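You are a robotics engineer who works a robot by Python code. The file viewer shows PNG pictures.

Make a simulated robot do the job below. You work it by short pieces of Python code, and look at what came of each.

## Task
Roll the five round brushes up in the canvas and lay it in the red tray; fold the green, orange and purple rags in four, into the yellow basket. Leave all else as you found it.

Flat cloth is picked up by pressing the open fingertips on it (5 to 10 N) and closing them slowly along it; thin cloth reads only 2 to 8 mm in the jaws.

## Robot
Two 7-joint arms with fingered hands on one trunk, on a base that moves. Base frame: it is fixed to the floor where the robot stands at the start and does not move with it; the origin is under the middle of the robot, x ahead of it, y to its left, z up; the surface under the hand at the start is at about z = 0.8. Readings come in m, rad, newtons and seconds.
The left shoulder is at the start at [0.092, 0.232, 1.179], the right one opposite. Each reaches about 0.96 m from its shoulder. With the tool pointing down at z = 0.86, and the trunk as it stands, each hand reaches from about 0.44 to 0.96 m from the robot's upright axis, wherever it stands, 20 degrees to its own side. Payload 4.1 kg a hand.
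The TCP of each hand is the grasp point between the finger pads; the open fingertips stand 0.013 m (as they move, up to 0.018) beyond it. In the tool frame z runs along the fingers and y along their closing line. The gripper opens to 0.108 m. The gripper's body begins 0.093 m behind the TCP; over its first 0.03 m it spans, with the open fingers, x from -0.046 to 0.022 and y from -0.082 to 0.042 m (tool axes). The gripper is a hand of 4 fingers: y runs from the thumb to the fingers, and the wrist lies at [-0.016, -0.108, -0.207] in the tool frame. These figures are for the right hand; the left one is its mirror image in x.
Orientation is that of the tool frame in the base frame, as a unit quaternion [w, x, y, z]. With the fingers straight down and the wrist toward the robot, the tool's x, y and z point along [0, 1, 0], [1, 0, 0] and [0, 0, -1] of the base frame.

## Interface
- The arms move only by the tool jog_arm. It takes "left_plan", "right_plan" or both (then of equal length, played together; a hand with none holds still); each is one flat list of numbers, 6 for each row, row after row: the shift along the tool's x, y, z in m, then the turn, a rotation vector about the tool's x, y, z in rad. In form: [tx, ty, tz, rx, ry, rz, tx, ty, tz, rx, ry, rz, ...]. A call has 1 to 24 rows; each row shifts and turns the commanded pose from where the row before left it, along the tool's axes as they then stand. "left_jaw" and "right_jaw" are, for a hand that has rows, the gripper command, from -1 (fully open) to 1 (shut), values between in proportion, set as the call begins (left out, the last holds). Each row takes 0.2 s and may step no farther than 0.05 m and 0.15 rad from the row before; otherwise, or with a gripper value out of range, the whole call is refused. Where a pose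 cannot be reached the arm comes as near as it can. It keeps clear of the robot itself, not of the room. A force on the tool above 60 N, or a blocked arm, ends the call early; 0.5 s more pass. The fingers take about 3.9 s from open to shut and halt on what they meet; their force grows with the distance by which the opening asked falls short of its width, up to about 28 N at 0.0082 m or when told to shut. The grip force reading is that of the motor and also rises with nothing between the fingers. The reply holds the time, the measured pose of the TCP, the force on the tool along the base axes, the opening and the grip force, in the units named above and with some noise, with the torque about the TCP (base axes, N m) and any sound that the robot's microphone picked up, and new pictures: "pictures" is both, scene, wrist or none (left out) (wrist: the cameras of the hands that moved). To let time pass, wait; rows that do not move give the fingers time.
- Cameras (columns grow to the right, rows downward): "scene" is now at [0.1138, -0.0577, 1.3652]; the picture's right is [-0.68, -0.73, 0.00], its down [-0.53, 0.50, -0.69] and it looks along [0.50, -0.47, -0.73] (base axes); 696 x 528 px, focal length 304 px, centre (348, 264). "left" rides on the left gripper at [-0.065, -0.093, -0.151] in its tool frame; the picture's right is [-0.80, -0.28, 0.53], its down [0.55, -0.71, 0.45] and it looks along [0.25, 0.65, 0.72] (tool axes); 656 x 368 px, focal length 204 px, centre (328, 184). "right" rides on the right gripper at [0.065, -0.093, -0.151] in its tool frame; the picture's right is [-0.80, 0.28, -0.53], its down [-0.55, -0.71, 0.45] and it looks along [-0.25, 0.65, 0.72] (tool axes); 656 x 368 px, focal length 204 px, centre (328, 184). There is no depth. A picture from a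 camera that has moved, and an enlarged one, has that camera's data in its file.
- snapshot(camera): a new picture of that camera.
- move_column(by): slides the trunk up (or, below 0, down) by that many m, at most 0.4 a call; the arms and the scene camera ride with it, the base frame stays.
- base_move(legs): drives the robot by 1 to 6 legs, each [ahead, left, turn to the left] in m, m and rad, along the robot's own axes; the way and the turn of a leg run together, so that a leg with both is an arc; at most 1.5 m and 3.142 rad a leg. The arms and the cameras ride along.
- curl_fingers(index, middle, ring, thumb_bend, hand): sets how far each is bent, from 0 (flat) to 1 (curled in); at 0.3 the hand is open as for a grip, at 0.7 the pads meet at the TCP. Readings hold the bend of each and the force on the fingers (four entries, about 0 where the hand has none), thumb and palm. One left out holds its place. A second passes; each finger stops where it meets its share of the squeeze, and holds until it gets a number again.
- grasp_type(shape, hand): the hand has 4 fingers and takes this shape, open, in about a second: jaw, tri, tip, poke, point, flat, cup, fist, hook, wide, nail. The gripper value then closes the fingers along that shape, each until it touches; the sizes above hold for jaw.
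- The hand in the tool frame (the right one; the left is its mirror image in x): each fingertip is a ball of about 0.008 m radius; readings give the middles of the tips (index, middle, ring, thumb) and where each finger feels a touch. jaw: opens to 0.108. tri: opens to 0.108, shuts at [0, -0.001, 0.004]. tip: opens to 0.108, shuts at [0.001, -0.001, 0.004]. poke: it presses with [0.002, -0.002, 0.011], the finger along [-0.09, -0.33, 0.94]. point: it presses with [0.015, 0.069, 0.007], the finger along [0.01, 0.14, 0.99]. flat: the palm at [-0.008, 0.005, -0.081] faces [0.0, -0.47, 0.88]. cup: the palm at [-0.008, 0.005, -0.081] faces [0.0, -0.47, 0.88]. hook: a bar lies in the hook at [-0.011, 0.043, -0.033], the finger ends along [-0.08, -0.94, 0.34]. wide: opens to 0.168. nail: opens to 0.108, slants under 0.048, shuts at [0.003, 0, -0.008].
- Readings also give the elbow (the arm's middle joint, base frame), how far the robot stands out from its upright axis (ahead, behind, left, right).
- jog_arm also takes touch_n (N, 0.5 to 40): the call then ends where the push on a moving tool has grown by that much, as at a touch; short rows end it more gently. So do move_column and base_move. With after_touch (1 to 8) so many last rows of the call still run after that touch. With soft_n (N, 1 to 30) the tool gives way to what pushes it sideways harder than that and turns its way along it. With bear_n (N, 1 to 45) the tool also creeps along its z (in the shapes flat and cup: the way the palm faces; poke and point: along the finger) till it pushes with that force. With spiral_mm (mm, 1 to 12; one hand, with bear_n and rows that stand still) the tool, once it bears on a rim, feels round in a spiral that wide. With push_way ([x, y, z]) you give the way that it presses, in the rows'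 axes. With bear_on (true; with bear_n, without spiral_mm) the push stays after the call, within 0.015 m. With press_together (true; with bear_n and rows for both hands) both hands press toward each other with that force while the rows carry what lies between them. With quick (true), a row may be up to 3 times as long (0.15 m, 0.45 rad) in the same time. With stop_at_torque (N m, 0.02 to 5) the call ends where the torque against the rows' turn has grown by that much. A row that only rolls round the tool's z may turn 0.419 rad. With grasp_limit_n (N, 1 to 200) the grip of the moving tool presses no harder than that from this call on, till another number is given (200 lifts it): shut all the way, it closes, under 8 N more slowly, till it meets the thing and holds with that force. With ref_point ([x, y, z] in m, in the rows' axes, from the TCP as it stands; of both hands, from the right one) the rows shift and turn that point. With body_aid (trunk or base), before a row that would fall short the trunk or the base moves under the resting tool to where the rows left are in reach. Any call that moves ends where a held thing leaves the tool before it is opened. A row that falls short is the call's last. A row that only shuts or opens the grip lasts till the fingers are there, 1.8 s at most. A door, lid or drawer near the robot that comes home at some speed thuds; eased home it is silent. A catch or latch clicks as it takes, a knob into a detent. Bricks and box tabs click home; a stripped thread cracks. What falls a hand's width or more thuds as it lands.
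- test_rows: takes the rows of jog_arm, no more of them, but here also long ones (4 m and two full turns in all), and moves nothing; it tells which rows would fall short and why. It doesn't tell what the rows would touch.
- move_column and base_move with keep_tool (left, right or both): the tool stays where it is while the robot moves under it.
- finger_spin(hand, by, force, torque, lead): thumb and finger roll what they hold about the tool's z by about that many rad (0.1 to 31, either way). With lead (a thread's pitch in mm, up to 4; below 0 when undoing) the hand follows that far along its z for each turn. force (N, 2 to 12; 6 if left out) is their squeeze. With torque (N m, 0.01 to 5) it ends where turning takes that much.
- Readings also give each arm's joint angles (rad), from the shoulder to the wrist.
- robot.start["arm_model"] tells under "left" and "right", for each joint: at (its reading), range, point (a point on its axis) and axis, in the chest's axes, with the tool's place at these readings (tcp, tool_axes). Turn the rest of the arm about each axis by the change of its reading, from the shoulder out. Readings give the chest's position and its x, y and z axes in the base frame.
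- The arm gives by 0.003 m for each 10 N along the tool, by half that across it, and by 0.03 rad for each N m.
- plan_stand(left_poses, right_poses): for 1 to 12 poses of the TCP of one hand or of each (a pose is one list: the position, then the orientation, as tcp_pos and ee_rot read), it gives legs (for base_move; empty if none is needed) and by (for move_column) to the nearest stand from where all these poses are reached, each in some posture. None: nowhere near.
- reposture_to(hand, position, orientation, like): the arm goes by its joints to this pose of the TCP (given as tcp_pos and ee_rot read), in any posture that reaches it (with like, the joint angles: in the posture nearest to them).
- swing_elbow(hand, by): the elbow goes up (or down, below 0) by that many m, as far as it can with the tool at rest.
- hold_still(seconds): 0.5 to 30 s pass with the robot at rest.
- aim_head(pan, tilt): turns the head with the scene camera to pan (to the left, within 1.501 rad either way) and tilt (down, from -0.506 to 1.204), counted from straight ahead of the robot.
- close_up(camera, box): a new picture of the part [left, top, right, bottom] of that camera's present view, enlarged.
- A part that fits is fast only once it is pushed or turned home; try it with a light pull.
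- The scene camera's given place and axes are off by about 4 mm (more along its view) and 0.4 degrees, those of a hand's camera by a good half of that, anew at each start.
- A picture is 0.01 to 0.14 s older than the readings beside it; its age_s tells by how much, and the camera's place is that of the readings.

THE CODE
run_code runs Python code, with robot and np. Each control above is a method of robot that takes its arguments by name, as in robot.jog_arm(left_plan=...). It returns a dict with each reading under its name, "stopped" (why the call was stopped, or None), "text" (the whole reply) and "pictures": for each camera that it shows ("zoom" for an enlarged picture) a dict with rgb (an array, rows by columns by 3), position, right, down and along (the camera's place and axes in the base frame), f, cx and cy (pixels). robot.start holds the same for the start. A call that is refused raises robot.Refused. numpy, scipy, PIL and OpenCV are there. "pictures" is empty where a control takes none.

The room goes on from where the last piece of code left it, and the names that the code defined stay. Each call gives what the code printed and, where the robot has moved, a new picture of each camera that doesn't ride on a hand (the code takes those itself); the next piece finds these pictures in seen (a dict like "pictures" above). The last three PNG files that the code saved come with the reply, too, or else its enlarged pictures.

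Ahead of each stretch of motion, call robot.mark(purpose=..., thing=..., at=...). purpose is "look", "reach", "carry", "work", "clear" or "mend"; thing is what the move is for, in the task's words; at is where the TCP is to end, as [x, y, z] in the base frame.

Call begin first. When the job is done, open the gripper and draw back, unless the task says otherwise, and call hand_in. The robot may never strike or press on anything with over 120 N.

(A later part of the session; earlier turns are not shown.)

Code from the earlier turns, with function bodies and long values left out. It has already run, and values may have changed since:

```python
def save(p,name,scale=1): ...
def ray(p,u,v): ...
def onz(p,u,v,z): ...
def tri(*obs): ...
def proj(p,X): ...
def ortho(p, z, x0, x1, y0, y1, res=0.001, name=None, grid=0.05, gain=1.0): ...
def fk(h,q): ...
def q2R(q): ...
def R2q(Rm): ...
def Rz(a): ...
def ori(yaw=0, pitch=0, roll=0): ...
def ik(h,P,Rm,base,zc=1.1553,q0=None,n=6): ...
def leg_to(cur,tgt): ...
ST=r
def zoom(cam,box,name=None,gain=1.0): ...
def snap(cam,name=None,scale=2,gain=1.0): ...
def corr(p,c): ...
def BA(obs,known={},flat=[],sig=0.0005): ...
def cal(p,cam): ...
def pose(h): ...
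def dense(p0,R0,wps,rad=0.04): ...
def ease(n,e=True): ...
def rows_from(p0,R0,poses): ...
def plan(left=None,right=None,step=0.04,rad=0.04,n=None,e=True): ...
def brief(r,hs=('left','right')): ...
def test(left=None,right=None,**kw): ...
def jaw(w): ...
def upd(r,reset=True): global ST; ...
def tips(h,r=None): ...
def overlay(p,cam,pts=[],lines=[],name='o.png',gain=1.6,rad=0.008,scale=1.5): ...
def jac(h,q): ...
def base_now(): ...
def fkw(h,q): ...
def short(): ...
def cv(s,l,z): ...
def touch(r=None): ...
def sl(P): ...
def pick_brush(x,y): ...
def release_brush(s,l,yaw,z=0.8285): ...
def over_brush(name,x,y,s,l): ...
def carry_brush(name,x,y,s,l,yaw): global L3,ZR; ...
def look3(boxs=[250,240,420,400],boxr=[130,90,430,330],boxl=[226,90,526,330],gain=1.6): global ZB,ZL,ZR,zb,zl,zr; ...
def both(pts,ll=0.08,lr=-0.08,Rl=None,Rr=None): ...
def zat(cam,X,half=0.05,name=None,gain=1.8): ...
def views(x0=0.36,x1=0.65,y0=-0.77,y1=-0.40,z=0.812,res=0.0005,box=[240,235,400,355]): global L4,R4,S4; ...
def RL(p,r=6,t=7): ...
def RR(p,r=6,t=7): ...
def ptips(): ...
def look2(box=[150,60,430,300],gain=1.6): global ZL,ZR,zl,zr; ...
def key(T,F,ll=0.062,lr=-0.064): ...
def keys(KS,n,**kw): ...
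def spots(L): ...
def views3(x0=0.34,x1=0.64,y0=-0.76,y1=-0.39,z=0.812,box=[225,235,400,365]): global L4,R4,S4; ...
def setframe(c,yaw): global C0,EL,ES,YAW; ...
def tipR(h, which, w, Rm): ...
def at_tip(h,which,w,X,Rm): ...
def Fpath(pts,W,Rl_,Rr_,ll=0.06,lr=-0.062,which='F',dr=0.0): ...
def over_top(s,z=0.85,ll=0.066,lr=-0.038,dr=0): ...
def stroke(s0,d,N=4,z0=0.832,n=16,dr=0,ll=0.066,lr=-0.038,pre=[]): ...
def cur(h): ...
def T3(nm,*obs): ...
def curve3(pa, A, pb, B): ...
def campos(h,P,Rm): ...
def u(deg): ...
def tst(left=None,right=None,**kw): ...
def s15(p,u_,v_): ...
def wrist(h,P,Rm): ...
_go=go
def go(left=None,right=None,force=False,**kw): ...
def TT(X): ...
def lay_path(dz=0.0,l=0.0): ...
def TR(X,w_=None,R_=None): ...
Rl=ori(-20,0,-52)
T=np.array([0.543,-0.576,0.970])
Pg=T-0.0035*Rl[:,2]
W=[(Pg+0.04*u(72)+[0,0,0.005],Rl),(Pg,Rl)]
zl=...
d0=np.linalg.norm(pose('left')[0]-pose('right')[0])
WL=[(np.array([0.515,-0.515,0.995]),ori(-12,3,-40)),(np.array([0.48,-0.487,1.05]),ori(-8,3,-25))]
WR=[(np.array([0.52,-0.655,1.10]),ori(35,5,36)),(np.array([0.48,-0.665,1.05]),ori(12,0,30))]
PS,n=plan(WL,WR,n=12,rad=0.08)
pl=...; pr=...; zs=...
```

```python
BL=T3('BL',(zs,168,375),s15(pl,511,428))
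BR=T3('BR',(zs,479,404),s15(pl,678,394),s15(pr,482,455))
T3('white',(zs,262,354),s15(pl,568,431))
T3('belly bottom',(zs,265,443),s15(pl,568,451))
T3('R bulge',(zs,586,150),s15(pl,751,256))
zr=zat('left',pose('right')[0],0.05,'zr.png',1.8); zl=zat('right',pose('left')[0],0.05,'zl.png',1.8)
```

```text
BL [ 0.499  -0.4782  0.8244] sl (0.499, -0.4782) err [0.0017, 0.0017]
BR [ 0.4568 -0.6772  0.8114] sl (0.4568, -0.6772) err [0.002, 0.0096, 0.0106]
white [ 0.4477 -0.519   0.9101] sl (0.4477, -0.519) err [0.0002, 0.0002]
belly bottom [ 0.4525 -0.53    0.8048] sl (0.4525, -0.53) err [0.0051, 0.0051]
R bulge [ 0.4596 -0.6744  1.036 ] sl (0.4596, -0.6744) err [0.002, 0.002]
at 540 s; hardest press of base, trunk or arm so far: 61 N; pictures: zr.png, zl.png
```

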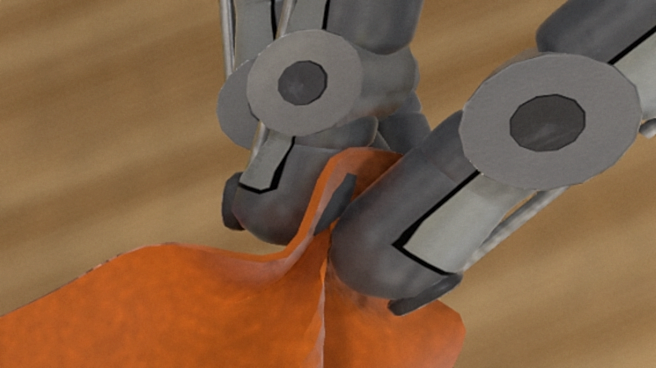

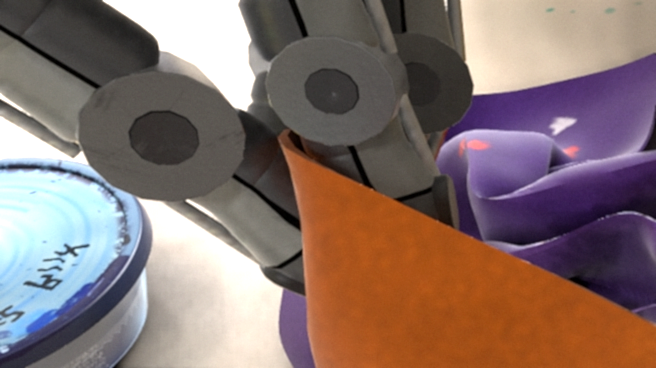

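```python
WL=[(np.array([0.47,-0.487,1.075]),ori(-8,0,-25)),(np.array([0.415,-0.486,1.072]),ori(-6,-10,-20))]
WR=[(np.array([0.47,-0.670,1.078]),ori(12,-6,30)),(np.array([0.415,-0.672,1.076]),ori(10,-26,25))]
WL2=[(np.array([0.42,-0.486,1.035]),ori(-6,-10,-20)),(np.array([0.53,-0.486,0.945]),ori(-6,-6,-16)),(np.array([0.62,-0.486,0.90]),ori(-6,-5,-12))]
WR2=[(np.array([0.42,-0.672,1.04]),ori(10,-26,25)),(np.array([0.53,-0.672,0.95]),ori(8,-12,18)),(np.array([0.62,-0.672,0.903]),ori(6,-5,12))]
tst(left=WL+WL2+[(np.array([0.46,-0.486,0.825]),ori(-5,8,-8))],right=WR+WR2+[(np.array([0.46,-0.672,0.825]),ori(5,0,8))],rad=0.02)
```

```text
17 rows: ok
at 540 s; hardest press of base, trunk or arm so far: 61 N; pictures: scene
```

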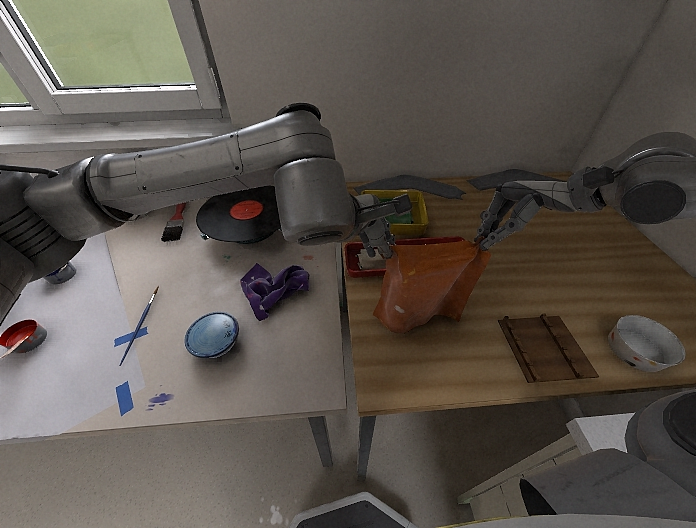

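```python
robot.mark(purpose='work',thing='the orange rag (first fold)',at=[0.46,-0.672,0.825])
WL=[(np.array([0.46,-0.486,1.073]),ori(-8,-2,-24)),(np.array([0.41,-0.486,1.068]),ori(-6,-10,-20))]
WR=[(np.array([0.46,-0.670,1.077]),ori(12,-10,29)),(np.array([0.41,-0.672,1.072]),ori(10,-26,25))]
go(left=WL,right=WR,n=8,rad=0.02)
zs0=zat('scene',[0.42,-0.575,0.94],0.2,'zs0.png',1.8)
WL2=[(np.array([0.45,-0.486,1.03]),ori(-6,-10,-20)),(np.array([0.54,-0.486,0.95]),ori(-6,-6,-16)),(np.array([0.62,-0.486,0.90]),ori(-6,-5,-12))]
WR2=[(np.array([0.45,-0.672,1.034]),ori(10,-22,24)),(np.array([0.54,-0.672,0.954]),ori(8,-12,18)),(np.array([0.62,-0.672,0.903]),ori(6,-5,12))]
go(left=WL2,right=WR2,n=13,rad=0.04)
zs=zat('scene',[0.52,-0.58,0.83],0.18,'zs.png',1.8)
o1=ortho(zs,0.804,0.38,0.64,-0.76,-0.43,res=0.0005,name='o.png',grid=0.02,gain=1.8)
```

```text
left p [0.4099, -0.4856, 1.0682] F [2.5, -0.1, -0.2] w 0.0 g 15.3 ff [0.1, 0.0, 0.0, 0.1, 0.0, 0.0] q [ 1.55  0.4  -1.07  1.91 -1.99  1.46 -1.42] el [0.41, -0.0659, 1.241]
right p [0.4101, -0.672, 1.0714] F [-1.0, -1.7, -1.3] w 0.0 g 15.0 ff [0.1, 0.1, 0.1, 0.0, 0.0, 0.0] q [ 0.92  2.   -0.89  2.39  2.04 -0.95  0.78] el [0.115, -0.94, 1.362]
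  > left joints allow a turn about the tool's z of: [1.047, -6.283]
  > right joints allow a turn about the tool's z of: [2.269, -2.618]
  > hardest press of base, trunk or arm so far: 61 N
  > stops so far: 1
left p [0.6201, -0.4851, 0.8999] F [0.6, -0.7, -0.4] w 0.0 g 15.5 ff [0.0, 0.0, 0.0, 0.1, 0.0, 0.0] q [ 1.4   0.23 -1.26  1.19 -2.16  1.09 -1.95] el [0.407, -0.112, 1.16]
right p [0.62, -0.6728, 0.9035] F [-1.2, 1.2, -0.1] w 0.0 g 15.4 ff [0.0, 0.1, 0.1, 0.0, 0.1, 0.0] q [ 0.76  1.45 -1.08  2.01  1.01 -0.74  1.07] el [0.256, -0.9259, 1.2]
  > left joints allow a turn about the tool's z of: [0.524, -1.222]
  > right joints allow a turn about the tool's z of: [2.269, -0.349]
  > hardest press of base, trunk or arm so far: 61 N
  > stops so far: 1
at 545 s; hardest press of base, trunk or arm so far: 61 N; pictures: scene, zs0.png, zs.png, o.png
```

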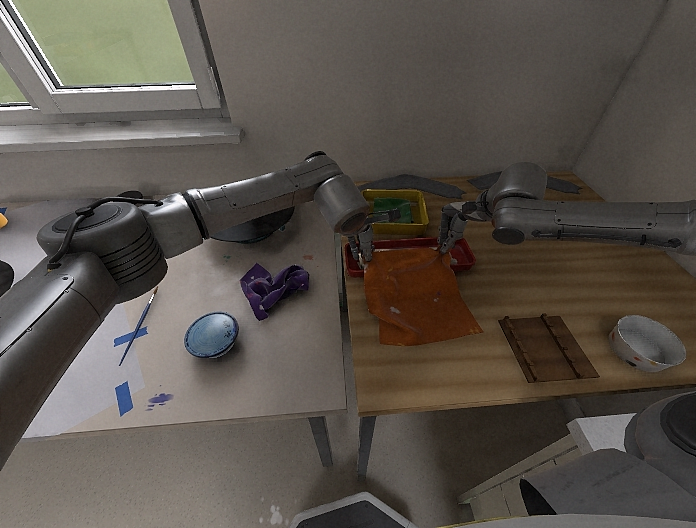

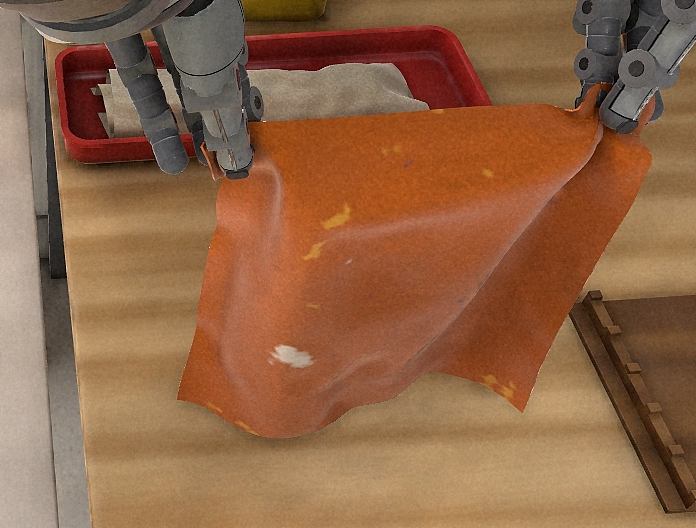

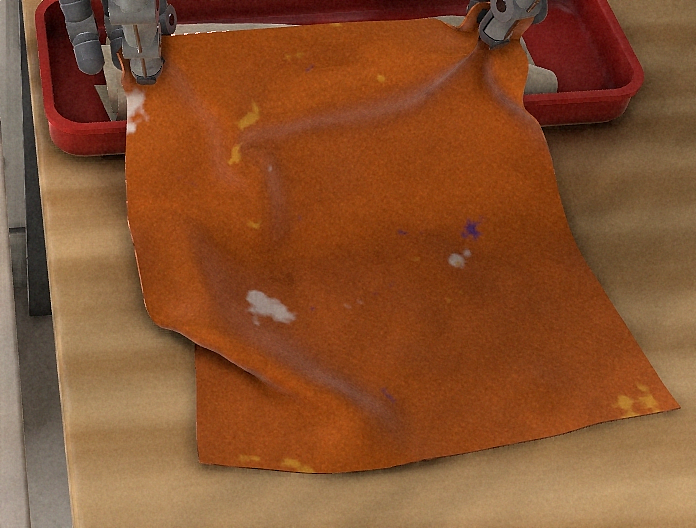

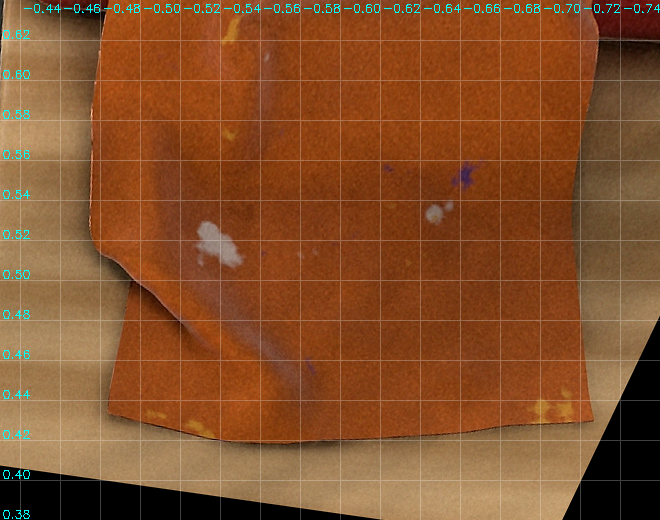

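```python
import inspect
print(pose('left')); print(pose('right'))
ps=snap('scene','s.png',1.5)
pl=snap('left','l.png',1.5)
pr=snap('right','r.png',1.5)
```

```text
(array([ 0.6201, -0.4851,  0.8999]), array([[ 0.0798,  0.9909, -0.1087],
       [ 0.976 , -0.0999, -0.1934],
       [-0.2025, -0.0906, -0.9751]]))
(array([ 0.62  , -0.6728,  0.9035]), array([[-0.0827,  0.991 , -0.105 ],
       [ 0.9743,  0.1025,  0.2003],
       [ 0.2093, -0.0858, -0.9741]]))
at 545 s; hardest press of base, trunk or arm so far: 61 N; pictures: s.png, l.png, r.png
```

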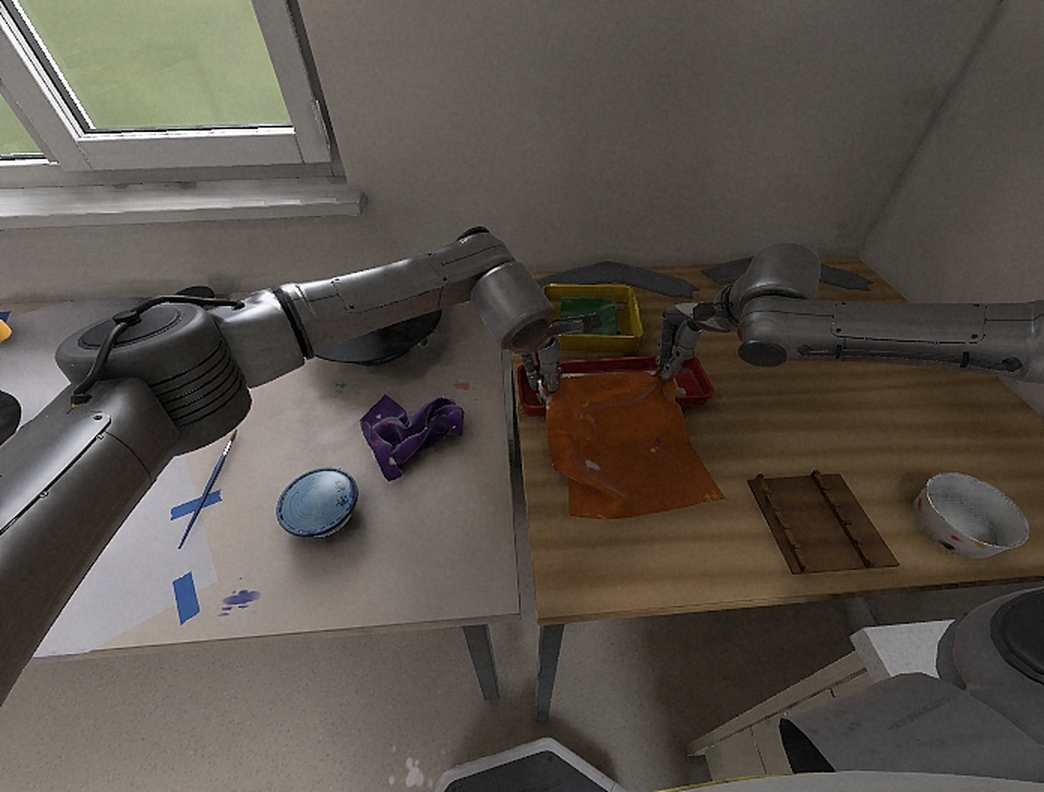

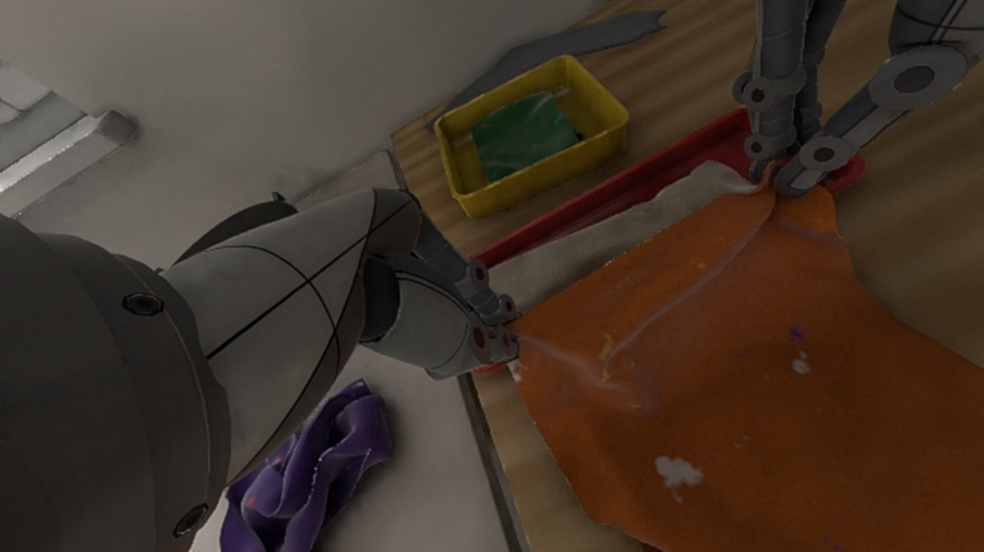

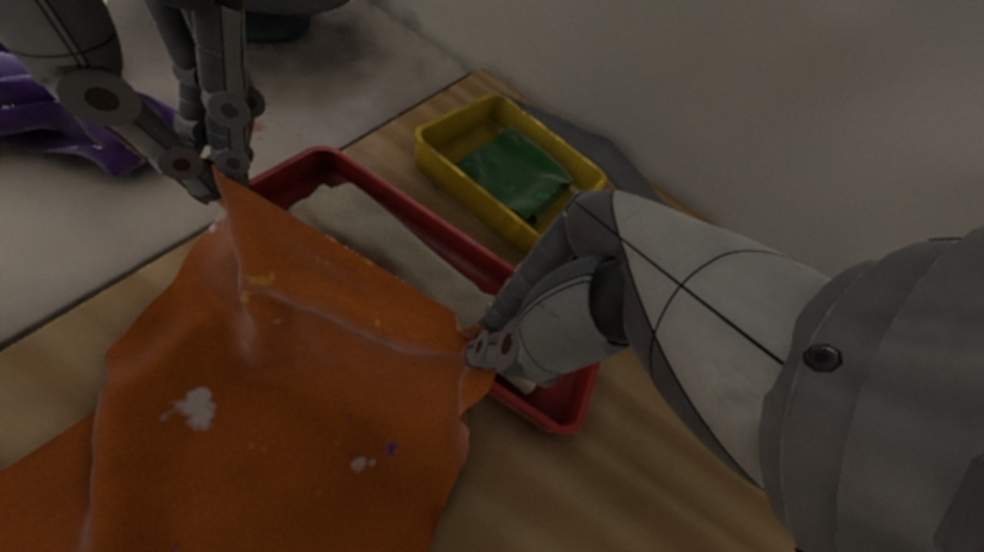

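```python
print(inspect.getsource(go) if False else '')
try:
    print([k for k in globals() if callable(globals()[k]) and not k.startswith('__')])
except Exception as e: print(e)
z=zat('scene',(0.52,-0.59,0.83),0.19,'z.png',1.6)
ortho(ps,0.803,0.35,0.70,-0.80,-0.40,0.0005,'o.png',0.05,1.6)
z2=zat('right',(0.50,-0.52,0.82),0.13,'z2.png',1.8)
```

```text
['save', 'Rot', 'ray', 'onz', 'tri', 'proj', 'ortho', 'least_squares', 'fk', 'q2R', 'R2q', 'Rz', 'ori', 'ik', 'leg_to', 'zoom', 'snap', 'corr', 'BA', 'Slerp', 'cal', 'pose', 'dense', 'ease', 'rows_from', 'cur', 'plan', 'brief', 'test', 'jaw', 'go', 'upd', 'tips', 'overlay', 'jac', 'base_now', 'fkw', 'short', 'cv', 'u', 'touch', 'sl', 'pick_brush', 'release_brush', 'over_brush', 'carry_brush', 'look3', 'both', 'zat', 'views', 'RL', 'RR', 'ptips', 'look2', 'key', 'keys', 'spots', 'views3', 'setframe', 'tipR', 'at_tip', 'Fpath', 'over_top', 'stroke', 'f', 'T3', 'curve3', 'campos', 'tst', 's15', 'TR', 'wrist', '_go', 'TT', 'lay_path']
at 545 s; hardest press of base, trunk or arm so far: 61 N; pictures: z.png, o.png, z2.png
```

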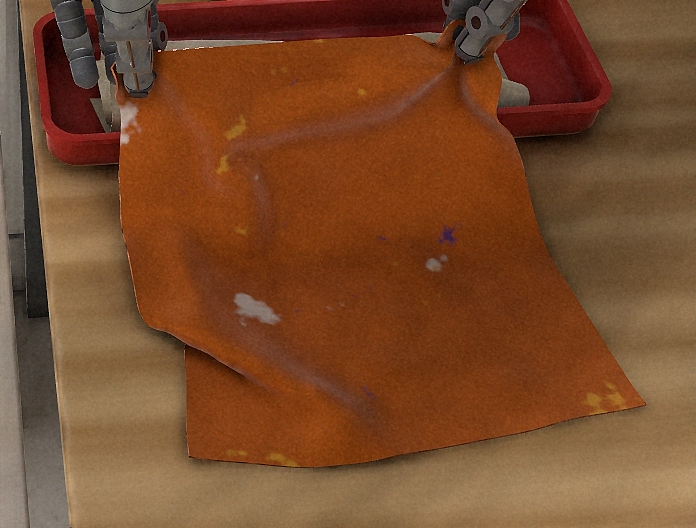

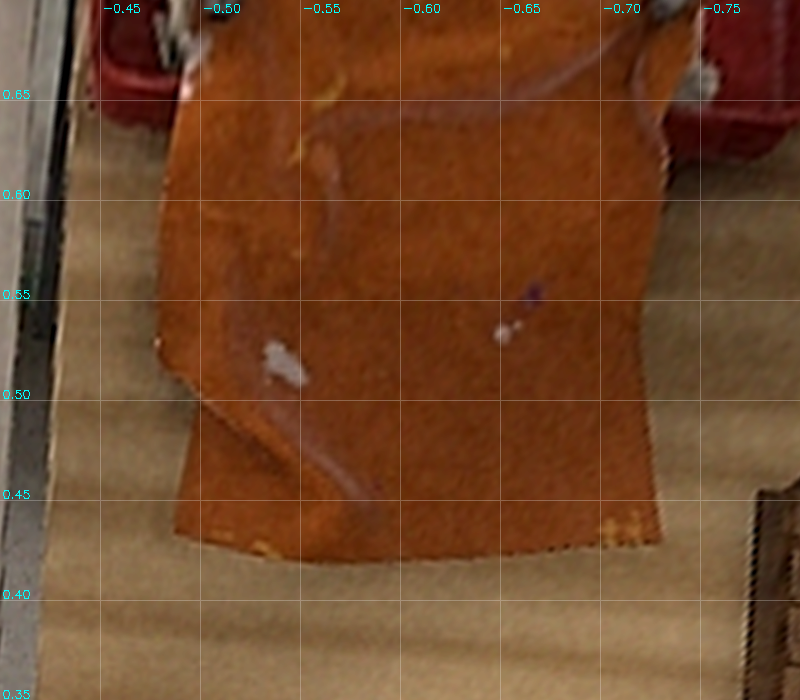

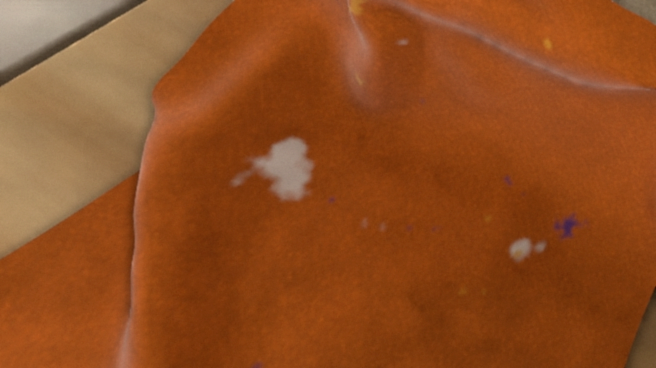

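```python
L=[(np.array([0.652,-0.505,0.897]),ori(-6,-2,-12))]
R=[(np.array([0.645,-0.693,0.902]),ori(6,-2,12))]
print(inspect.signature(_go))
print(tst(left=L,right=R))
robot.mark(purpose='work',thing='orange rag',at=[0.652,-0.505,0.897])
r=go(left=L,right=R,n=5)
ps=snap('scene')
z=zat('scene',(0.53,-0.60,0.83),0.19,'z.png',1.6)
ortho(ps,0.803,0.35,0.70,-0.80,-0.40,0.0005,'o.png',0.05,1.6)
z2=zat('right',(0.52,-0.53,0.82),0.15,'z2.png',1.8)
```

```text
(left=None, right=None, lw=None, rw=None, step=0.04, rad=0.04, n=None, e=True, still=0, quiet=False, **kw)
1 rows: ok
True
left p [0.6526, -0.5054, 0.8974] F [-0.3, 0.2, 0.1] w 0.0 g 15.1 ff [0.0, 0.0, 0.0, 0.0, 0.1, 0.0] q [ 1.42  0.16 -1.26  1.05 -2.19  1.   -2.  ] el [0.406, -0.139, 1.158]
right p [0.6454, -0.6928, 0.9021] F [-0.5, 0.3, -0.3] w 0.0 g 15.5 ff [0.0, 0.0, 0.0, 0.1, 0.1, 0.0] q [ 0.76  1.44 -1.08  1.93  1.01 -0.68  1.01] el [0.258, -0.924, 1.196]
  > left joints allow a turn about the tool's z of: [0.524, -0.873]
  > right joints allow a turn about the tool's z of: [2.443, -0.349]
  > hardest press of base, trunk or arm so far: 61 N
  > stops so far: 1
at 547 s; hardest press of base, trunk or arm so far: 61 N; pictures: scene, z.png, o.png, z2.png
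```

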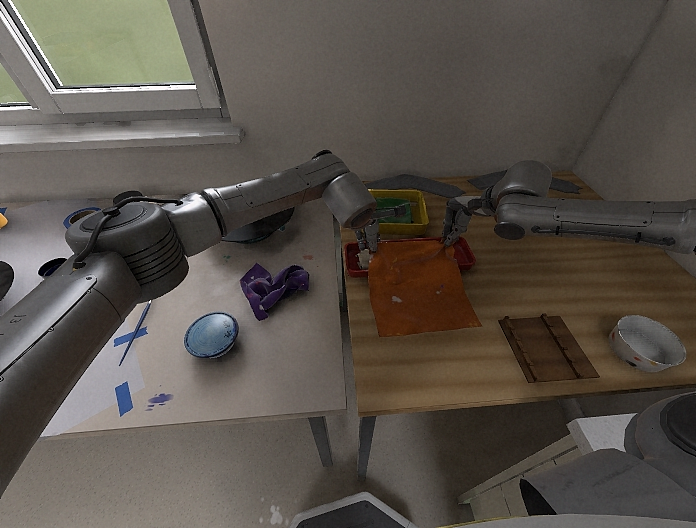

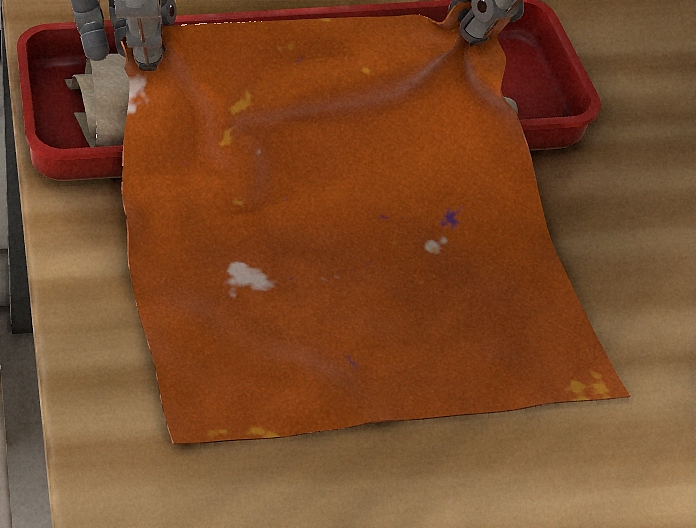

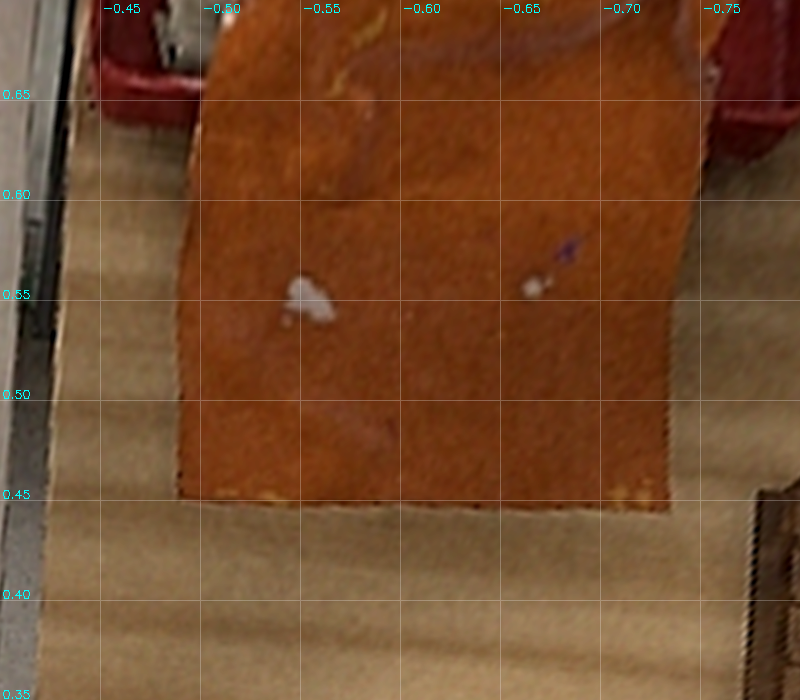

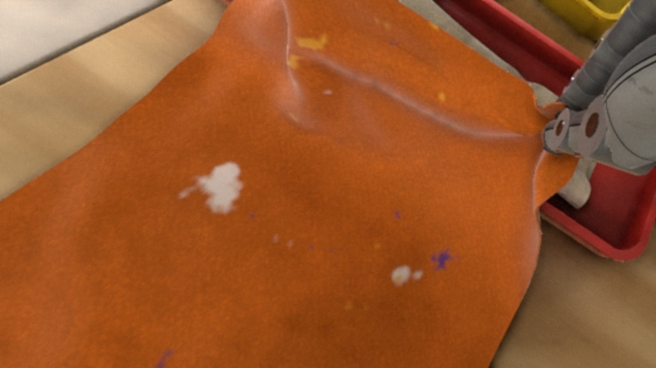

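```python
L=[(np.array([0.580,-0.506,0.905]),ori(-6,-3,-12)),(np.array([0.515,-0.507,0.868]),ori(-6,-4,-12)),(np.array([0.478,-0.507,0.840]),ori(-6,-5,-12))]
R=[(np.array([0.574,-0.695,0.909]),ori(6,-3,12)),(np.array([0.509,-0.697,0.871]),ori(6,-4,12)),(np.array([0.472,-0.698,0.843]),ori(6,-5,12))]
print(tst(left=L,right=R))
robot.mark(purpose='work',thing='orange rag',at=[0.478,-0.507,0.840])
r=go(left=L,right=R,n=14)
ps=snap('scene')
z=zat('scene',(0.51,-0.61,0.82),0.17,'z.png',1.6)
z2=zat('right',(0.48,-0.53,0.82),0.10,'z2.png',1.8)
z3=zat('left',(0.48,-0.69,0.82),0.10,'z3.png',1.8)
```

```text
6 rows: ok
True
left p [0.4775, -0.5073, 0.8398] F [1.2, -1.6, -0.3] w 0.0 g 14.6 ff [0.0, 0.0, 0.1, 0.1, 0.1, 0.0] q [ 1.33  0.2  -1.39  1.6  -2.4   1.24 -1.52] el [0.399, -0.112, 1.124]
right p [0.4725, -0.6981, 0.843] F [0.7, 1.3, 1.4] w 0.0 g 14.7 ff [0.0, 0.1, 0.0, 0.0, 0.1, 0.0] q [ 0.29  1.64 -1.03  2.27  0.44 -0.55  1.47] el [0.162, -0.961, 1.221]
  > left joints allow a turn about the tool's z of: [0.873, -1.745]
  > right joints allow a turn about the tool's z of: [1.92, -0.349]
  > hardest press of base, trunk or arm so far: 61 N
  > stops so far: 1
at 550 s; hardest press of base, trunk or arm so far: 61 N; pictures: scene, z.png, z2.png, z3.png
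```

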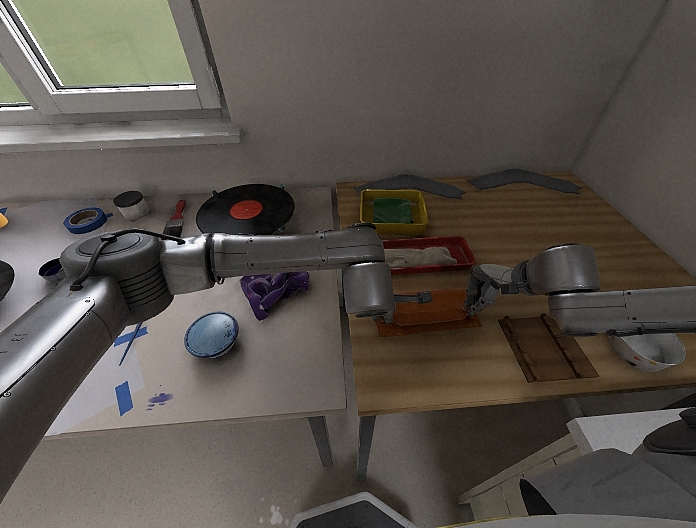

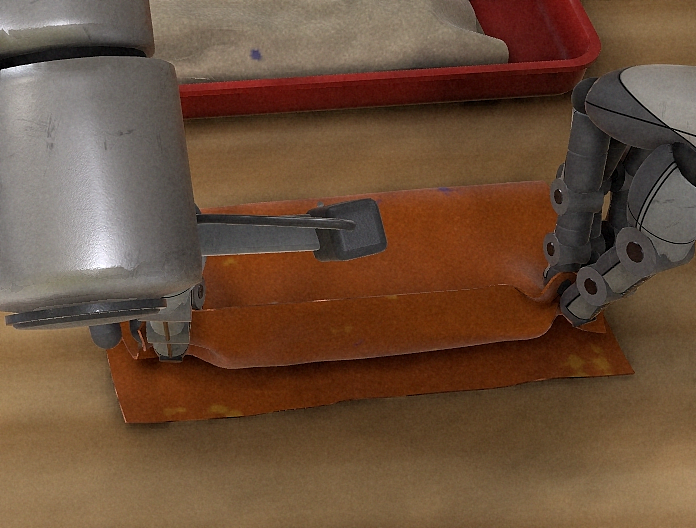

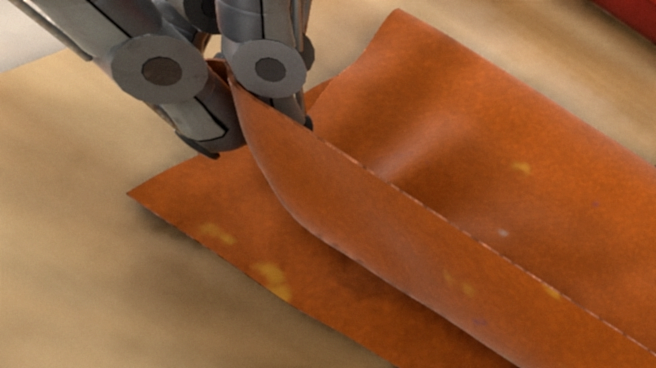

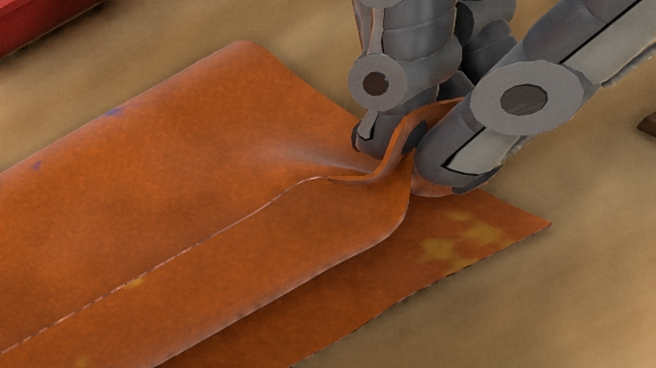

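```python
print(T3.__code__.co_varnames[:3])
T3('BL',(z,125,423),(z2,127,193))
T3('BR',(z,633,374),(z3,551,223))
T3('spot',(z,447,189),(z3,114,112))
print('foldL',onz(z2,398,9,0.812),'foldR',onz(z3,243,41,0.812))
T3('hemR',(z,512,285),(z3,313,178))
T3('hemspot',(z,392,295),(z3,135,282),(z2,551,292))
for (uu,vv) in [(235,367),(400,353),(535,335)]:
    print(onz(z,uu,vv,0.815))
print(ptips())
```

```text
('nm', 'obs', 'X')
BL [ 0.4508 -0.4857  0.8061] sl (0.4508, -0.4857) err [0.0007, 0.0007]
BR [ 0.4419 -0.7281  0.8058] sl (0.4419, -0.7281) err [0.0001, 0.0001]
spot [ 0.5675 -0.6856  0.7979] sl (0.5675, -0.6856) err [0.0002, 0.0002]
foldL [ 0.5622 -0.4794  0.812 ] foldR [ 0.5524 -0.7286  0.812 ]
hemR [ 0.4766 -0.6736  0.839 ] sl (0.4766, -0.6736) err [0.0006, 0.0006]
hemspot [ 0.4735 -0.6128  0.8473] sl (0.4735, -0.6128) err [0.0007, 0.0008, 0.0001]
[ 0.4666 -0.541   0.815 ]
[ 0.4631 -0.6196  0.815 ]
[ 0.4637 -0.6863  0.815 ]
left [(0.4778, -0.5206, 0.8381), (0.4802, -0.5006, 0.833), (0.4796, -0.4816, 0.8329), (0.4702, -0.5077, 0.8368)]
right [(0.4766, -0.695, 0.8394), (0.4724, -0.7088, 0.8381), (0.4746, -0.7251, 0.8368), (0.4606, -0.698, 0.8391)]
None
at 550 s; hardest press of base, trunk or arm so far: 61 N; pictures: none, as the robot has not moved
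```

```python
L1=[(np.array([0.465,-0.506,0.826]),ori(-6,-2,-12))]
R1=[(np.array([0.458,-0.697,0.829]),ori(6,-2,12))]
print(tst(left=L1,right=R1))
robot.mark(purpose='work',thing='orange rag',at=[0.465,-0.506,0.826])
r=go(left=L1,right=R1,n=3,quiet=True)
L2=[(np.array([0.450,-0.506,0.828]),ori(-6,0,-12))]
R2=[(np.array([0.443,-0.697,0.831]),ori(6,0,12))]
robot.mark(purpose='clear',thing='orange rag',at=[0.450,-0.506,0.828])
r=go(left=L2,right=R2,lw=0.032,rw=0.032,n=7)
z=zat('scene',(0.51,-0.61,0.82),0.17,'z.png',1.6)
z2=zat('right',(0.48,-0.53,0.82),0.10,'z2.png',1.8)
z3=zat('left',(0.48,-0.69,0.82),0.10,'z3.png',1.8)
```

```text
1 rows: ok
True
left p [0.4489, -0.5064, 0.8285] F [0.5, 0.6, 0.3] w 0.033 g 0.1 ff [0.0, 0.1, 0.0, 0.0, 0.1, 0.0] q [ 1.3   0.19 -1.44  1.72 -2.56  1.32 -1.39] el [0.395, -0.114, 1.11]
right p [0.4434, -0.6978, 0.831] F [0.5, 1.2, -0.3] w 0.0317 g 0.0 ff [0.1, 0.0, 0.0, 0.1, 0.0, 0.0] q [ 0.03  1.63 -0.89  2.27  0.09 -0.5   1.68] el [0.132, -0.967, 1.21]
  > left joints allow a turn about the tool's z of: [2.094, -5.411]
  > right joints allow a turn about the tool's z of: [1.92, -6.283]
  > hardest press of base, trunk or arm so far: 61 N
  > stops so far: 1
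at 553 s; hardest press of base, trunk or arm so far: 61 N; pictures: scene, z.png, z2.png, z3.png
```

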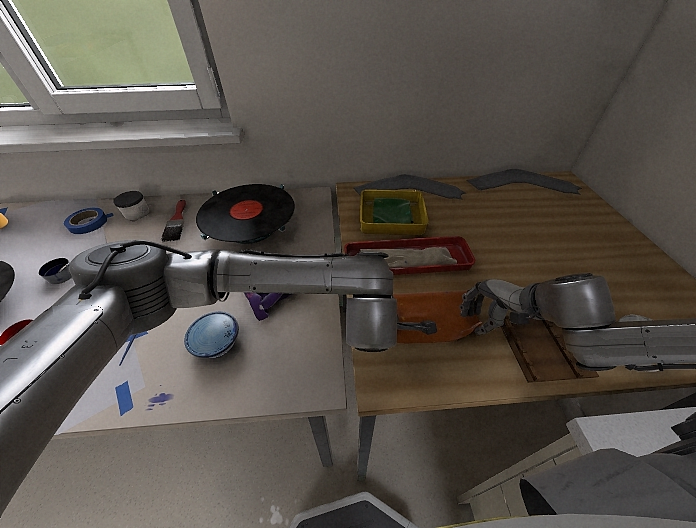

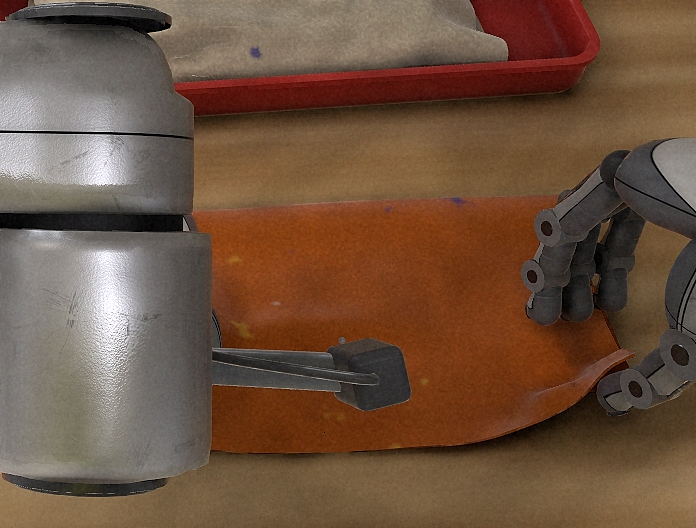

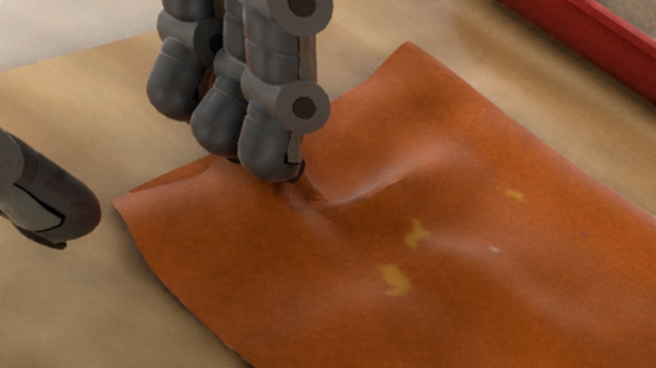

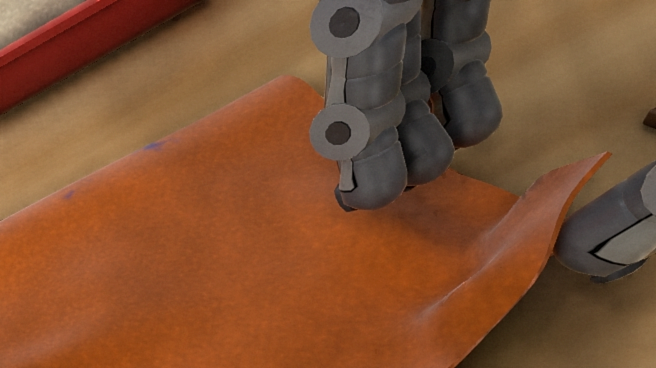

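```python
L=[(np.array([0.445,-0.504,0.86]),ori(-6,0,-12)),(np.array([0.48,-0.44,0.93]),ori(-5,2,-10)),(np.array([0.58,-0.25,0.96]),ori(0,5,-4))]
R=[(np.array([0.428,-0.699,0.836]),ori(6,-3,12)),(np.array([0.428,-0.697,0.88]),ori(10,-5,12)),(np.array([0.47,-0.66,0.91]),ori(50,0,8)),(np.array([0.485,-0.615,0.90]),ori(86,1.5,4))]
print(tst(left=L,right=R))
```

```text
13 rows: ok
True
at 553 s; hardest press of base, trunk or arm so far: 61 N; pictures: scene
```

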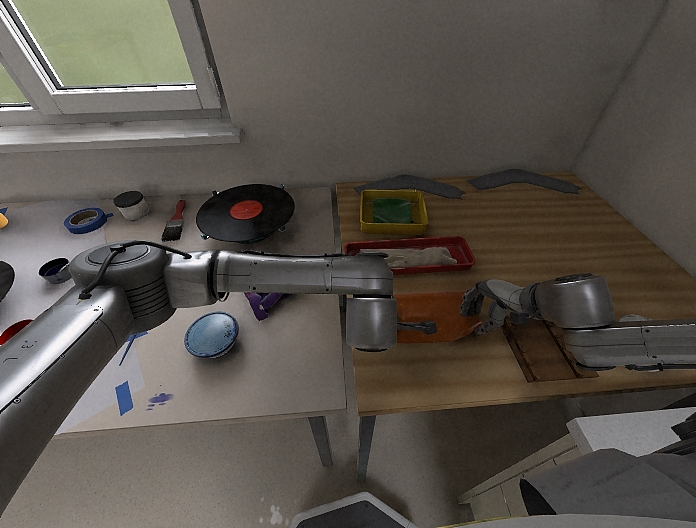

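```python
robot.mark(purpose='reach',thing='orange rag',at=[0.485,-0.615,0.90])
r=go(left=L,right=R,lw=0.046,rw=0.056,n=20)
ps=snap('scene')
z=zat('scene',(0.50,-0.61,0.81),0.17,'z.png',1.6)
ortho(ps,0.808,0.37,0.63,-0.80,-0.42,0.0005,'o.png',0.05,1.6)
pr=snap('right','r.png',1.5)
```

```text
left p [0.5807, -0.2495, 0.96] F [-0.7, 0.1, -0.6] w 0.0452 g 0.0 ff [0.1, 0.0, 0.0, 0.1, 0.0, 0.1] q [ 1.42  0.82 -1.34  1.86 -2.29  1.19 -1.73] el [0.352, 0.091, 1.236]
right p [0.4853, -0.6144, 0.9] F [-0.7, -1.0, 0.3] w 0.0552 g 0.0 ff [0.0, 0.0, 0.1, 0.0, 0.0, 0.0] q [ 0.81  1.5  -1.05  2.12  1.98 -0.82 -0.8 ] el [0.25, -0.929, 1.2251]
  > left joints allow a turn about the tool's z of: [0.698, -5.411]
  > right joints allow a turn about the tool's z of: [2.967, -2.967]
  > hardest press of base, trunk or arm so far: 61 N
  > stops so far: 1
at 558 s; hardest press of base, trunk or arm so far: 61 N; pictures: scene, z.png, o.png, r.png
```

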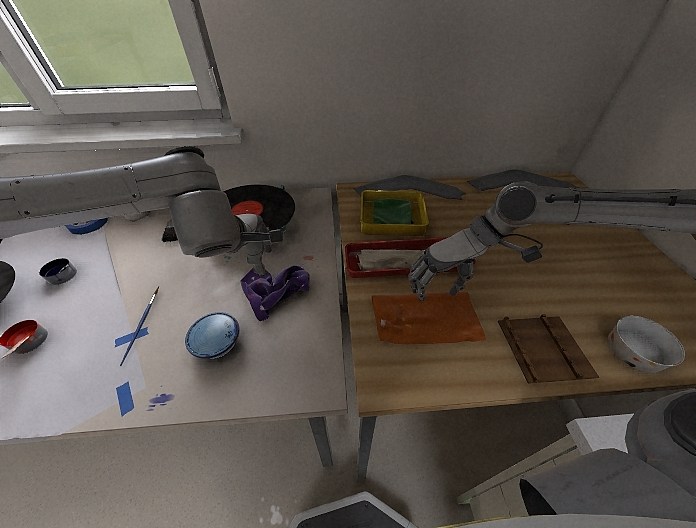

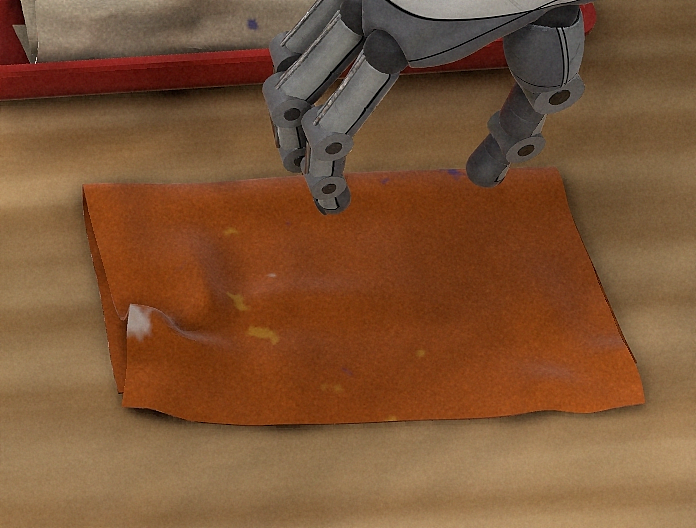

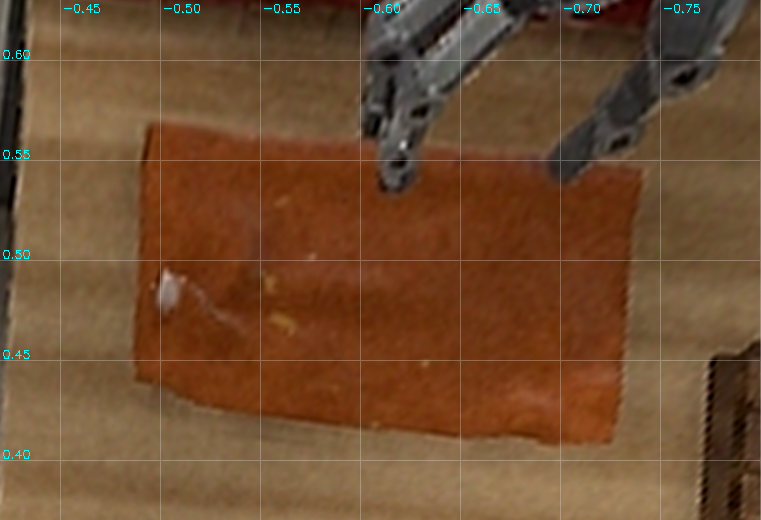

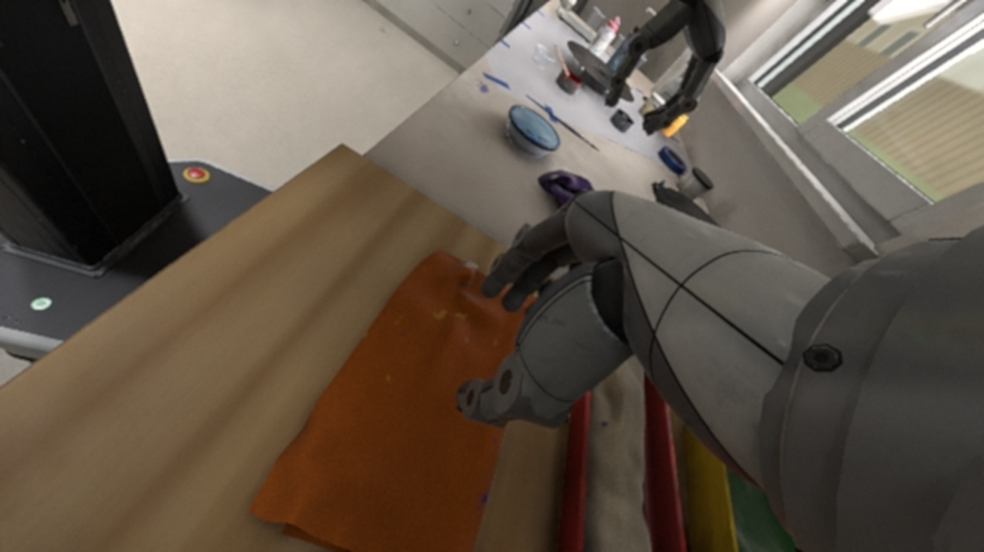

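```python
za=zat('scene',(0.44,-0.72,0.805),0.05,'z.png',1.8)
zb=zat('right',(0.44,-0.72,0.805),0.05,'z2.png',1.8)
zc=zat('scene',(0.47,-0.51,0.805),0.06,'z3.png',1.8)
```

```text
at 558 s; hardest press of base, trunk or arm so far: 61 N; pictures: z.png, z2.png, z3.png
```

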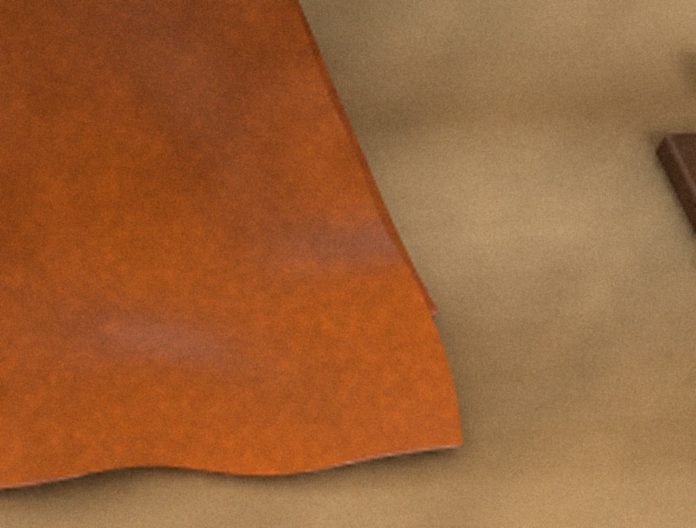

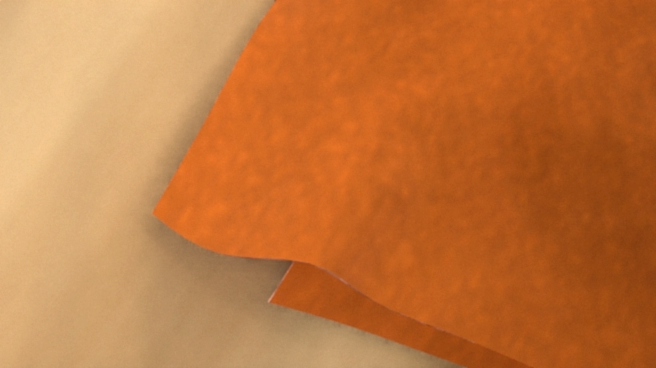

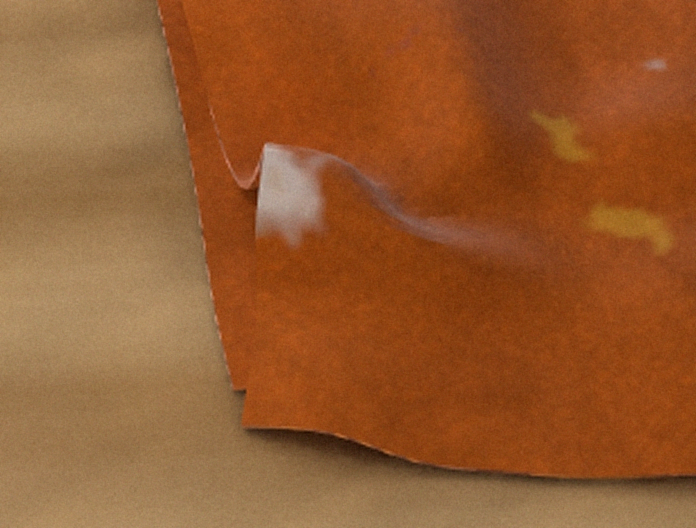

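```python
T3('topR',(za,463,445),(zb,153,211))
T3('lowR',(za,437,315),(zb,268,302))
print('lowL',onz(zc,233,390,0.804),'topL',onz(zc,243,429,0.810))
for nm,(uu,vv) in dict(fL=(84,185),fR=(556,168),eL=(123,406),eR=(644,404),eM=(390,421)).items():
    print(nm,onz(z,uu,vv,0.808))
```

```text
topR [ 0.411  -0.7189  0.8081] sl (0.411, -0.7189) err [0.002, 0.002]
lowR [ 0.4316 -0.7252  0.8075] sl (0.4316, -0.7252) err [0.0019, 0.0019]
lowL [ 0.4506 -0.4844  0.804 ] topL [ 0.4399 -0.4834  0.81  ]
fL [ 0.5695 -0.4913  0.808 ]
fR [ 0.546  -0.7364  0.808 ]
eL [ 0.4419 -0.4844  0.808 ]
eR [ 0.4096 -0.72    0.808 ]
eM [ 0.4176 -0.6024  0.808 ]
at 558 s; hardest press of base, trunk or arm so far: 61 N; pictures: none, as the robot has not moved
```

```python
Rg=ori(84.5,1.5,4)
P=np.array([0.489,-0.609,0.8195])
robot.mark(purpose='reach',thing='orange rag',at=P.tolist())
r=go(right=[(P+[0,0,0.03],Rg),(P,Rg)],n=8,quiet=True)
robot.mark(purpose='work',thing='orange rag',at=[0.489,-0.609,0.8145])
r=upd(robot.jog_arm(right_plan=[0]*6*5,bear_n=9))
brief(r,['right']); ptips()
r=upd(robot.jog_arm(right_plan=[0]*6*12,right_jaw=1,bear_n=9,grasp_limit_n=15))
brief(r,['right'])
z=zat('scene',(0.50,-0.61,0.81),0.17,'z.png',1.6)
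z2=zat('right',(0.49,-0.61,0.82),0.07,'z2.png',1.8)
```

```text
right p [0.4884, -0.6089, 0.8145] F [0.8, 0.0, 8.3] w 0.0563 g 0.0 ff [0.0, 0.0, 0.0, 0.0, 0.0, 0.0] q [ 0.74  1.38 -1.15  2.03  1.86 -0.72 -0.83] el [0.267, -0.917, 1.175]
  > right joints allow a turn about the tool's z of: [0.349, -2.967]
  > hardest press of base, trunk or arm so far: 61 N
  > stops so far: 1
left [(0.6117, -0.2588, 0.9596), (0.6104, -0.2396, 0.9581), (0.6119, -0.223, 0.9611), (0.5501, -0.2459, 0.9541)]
right [(0.4842, -0.5721, 0.8121), (0.5018, -0.5739, 0.8102), (0.5197, -0.5756, 0.8138), (0.4881, -0.6442, 0.8105)]
right p [0.4882, -0.6087, 0.814] F [-0.2, -0.6, 9.1] w 0.001 g 14.8 ff [0.0, 0.0, 0.0, 0.1, 0.0, 0.0] q [ 0.74  1.38 -1.14  2.03  1.87 -0.71 -0.83] el [0.267, -0.917, 1.174]
  > right joints allow a turn about the tool's z of: [0.349, -2.967]
  > hardest press of base, trunk or arm so far: 61 N
  > stops so far: 1
at 567 s; hardest press of base, trunk or arm so far: 61 N; pictures: scene, z.png, z2.png
```

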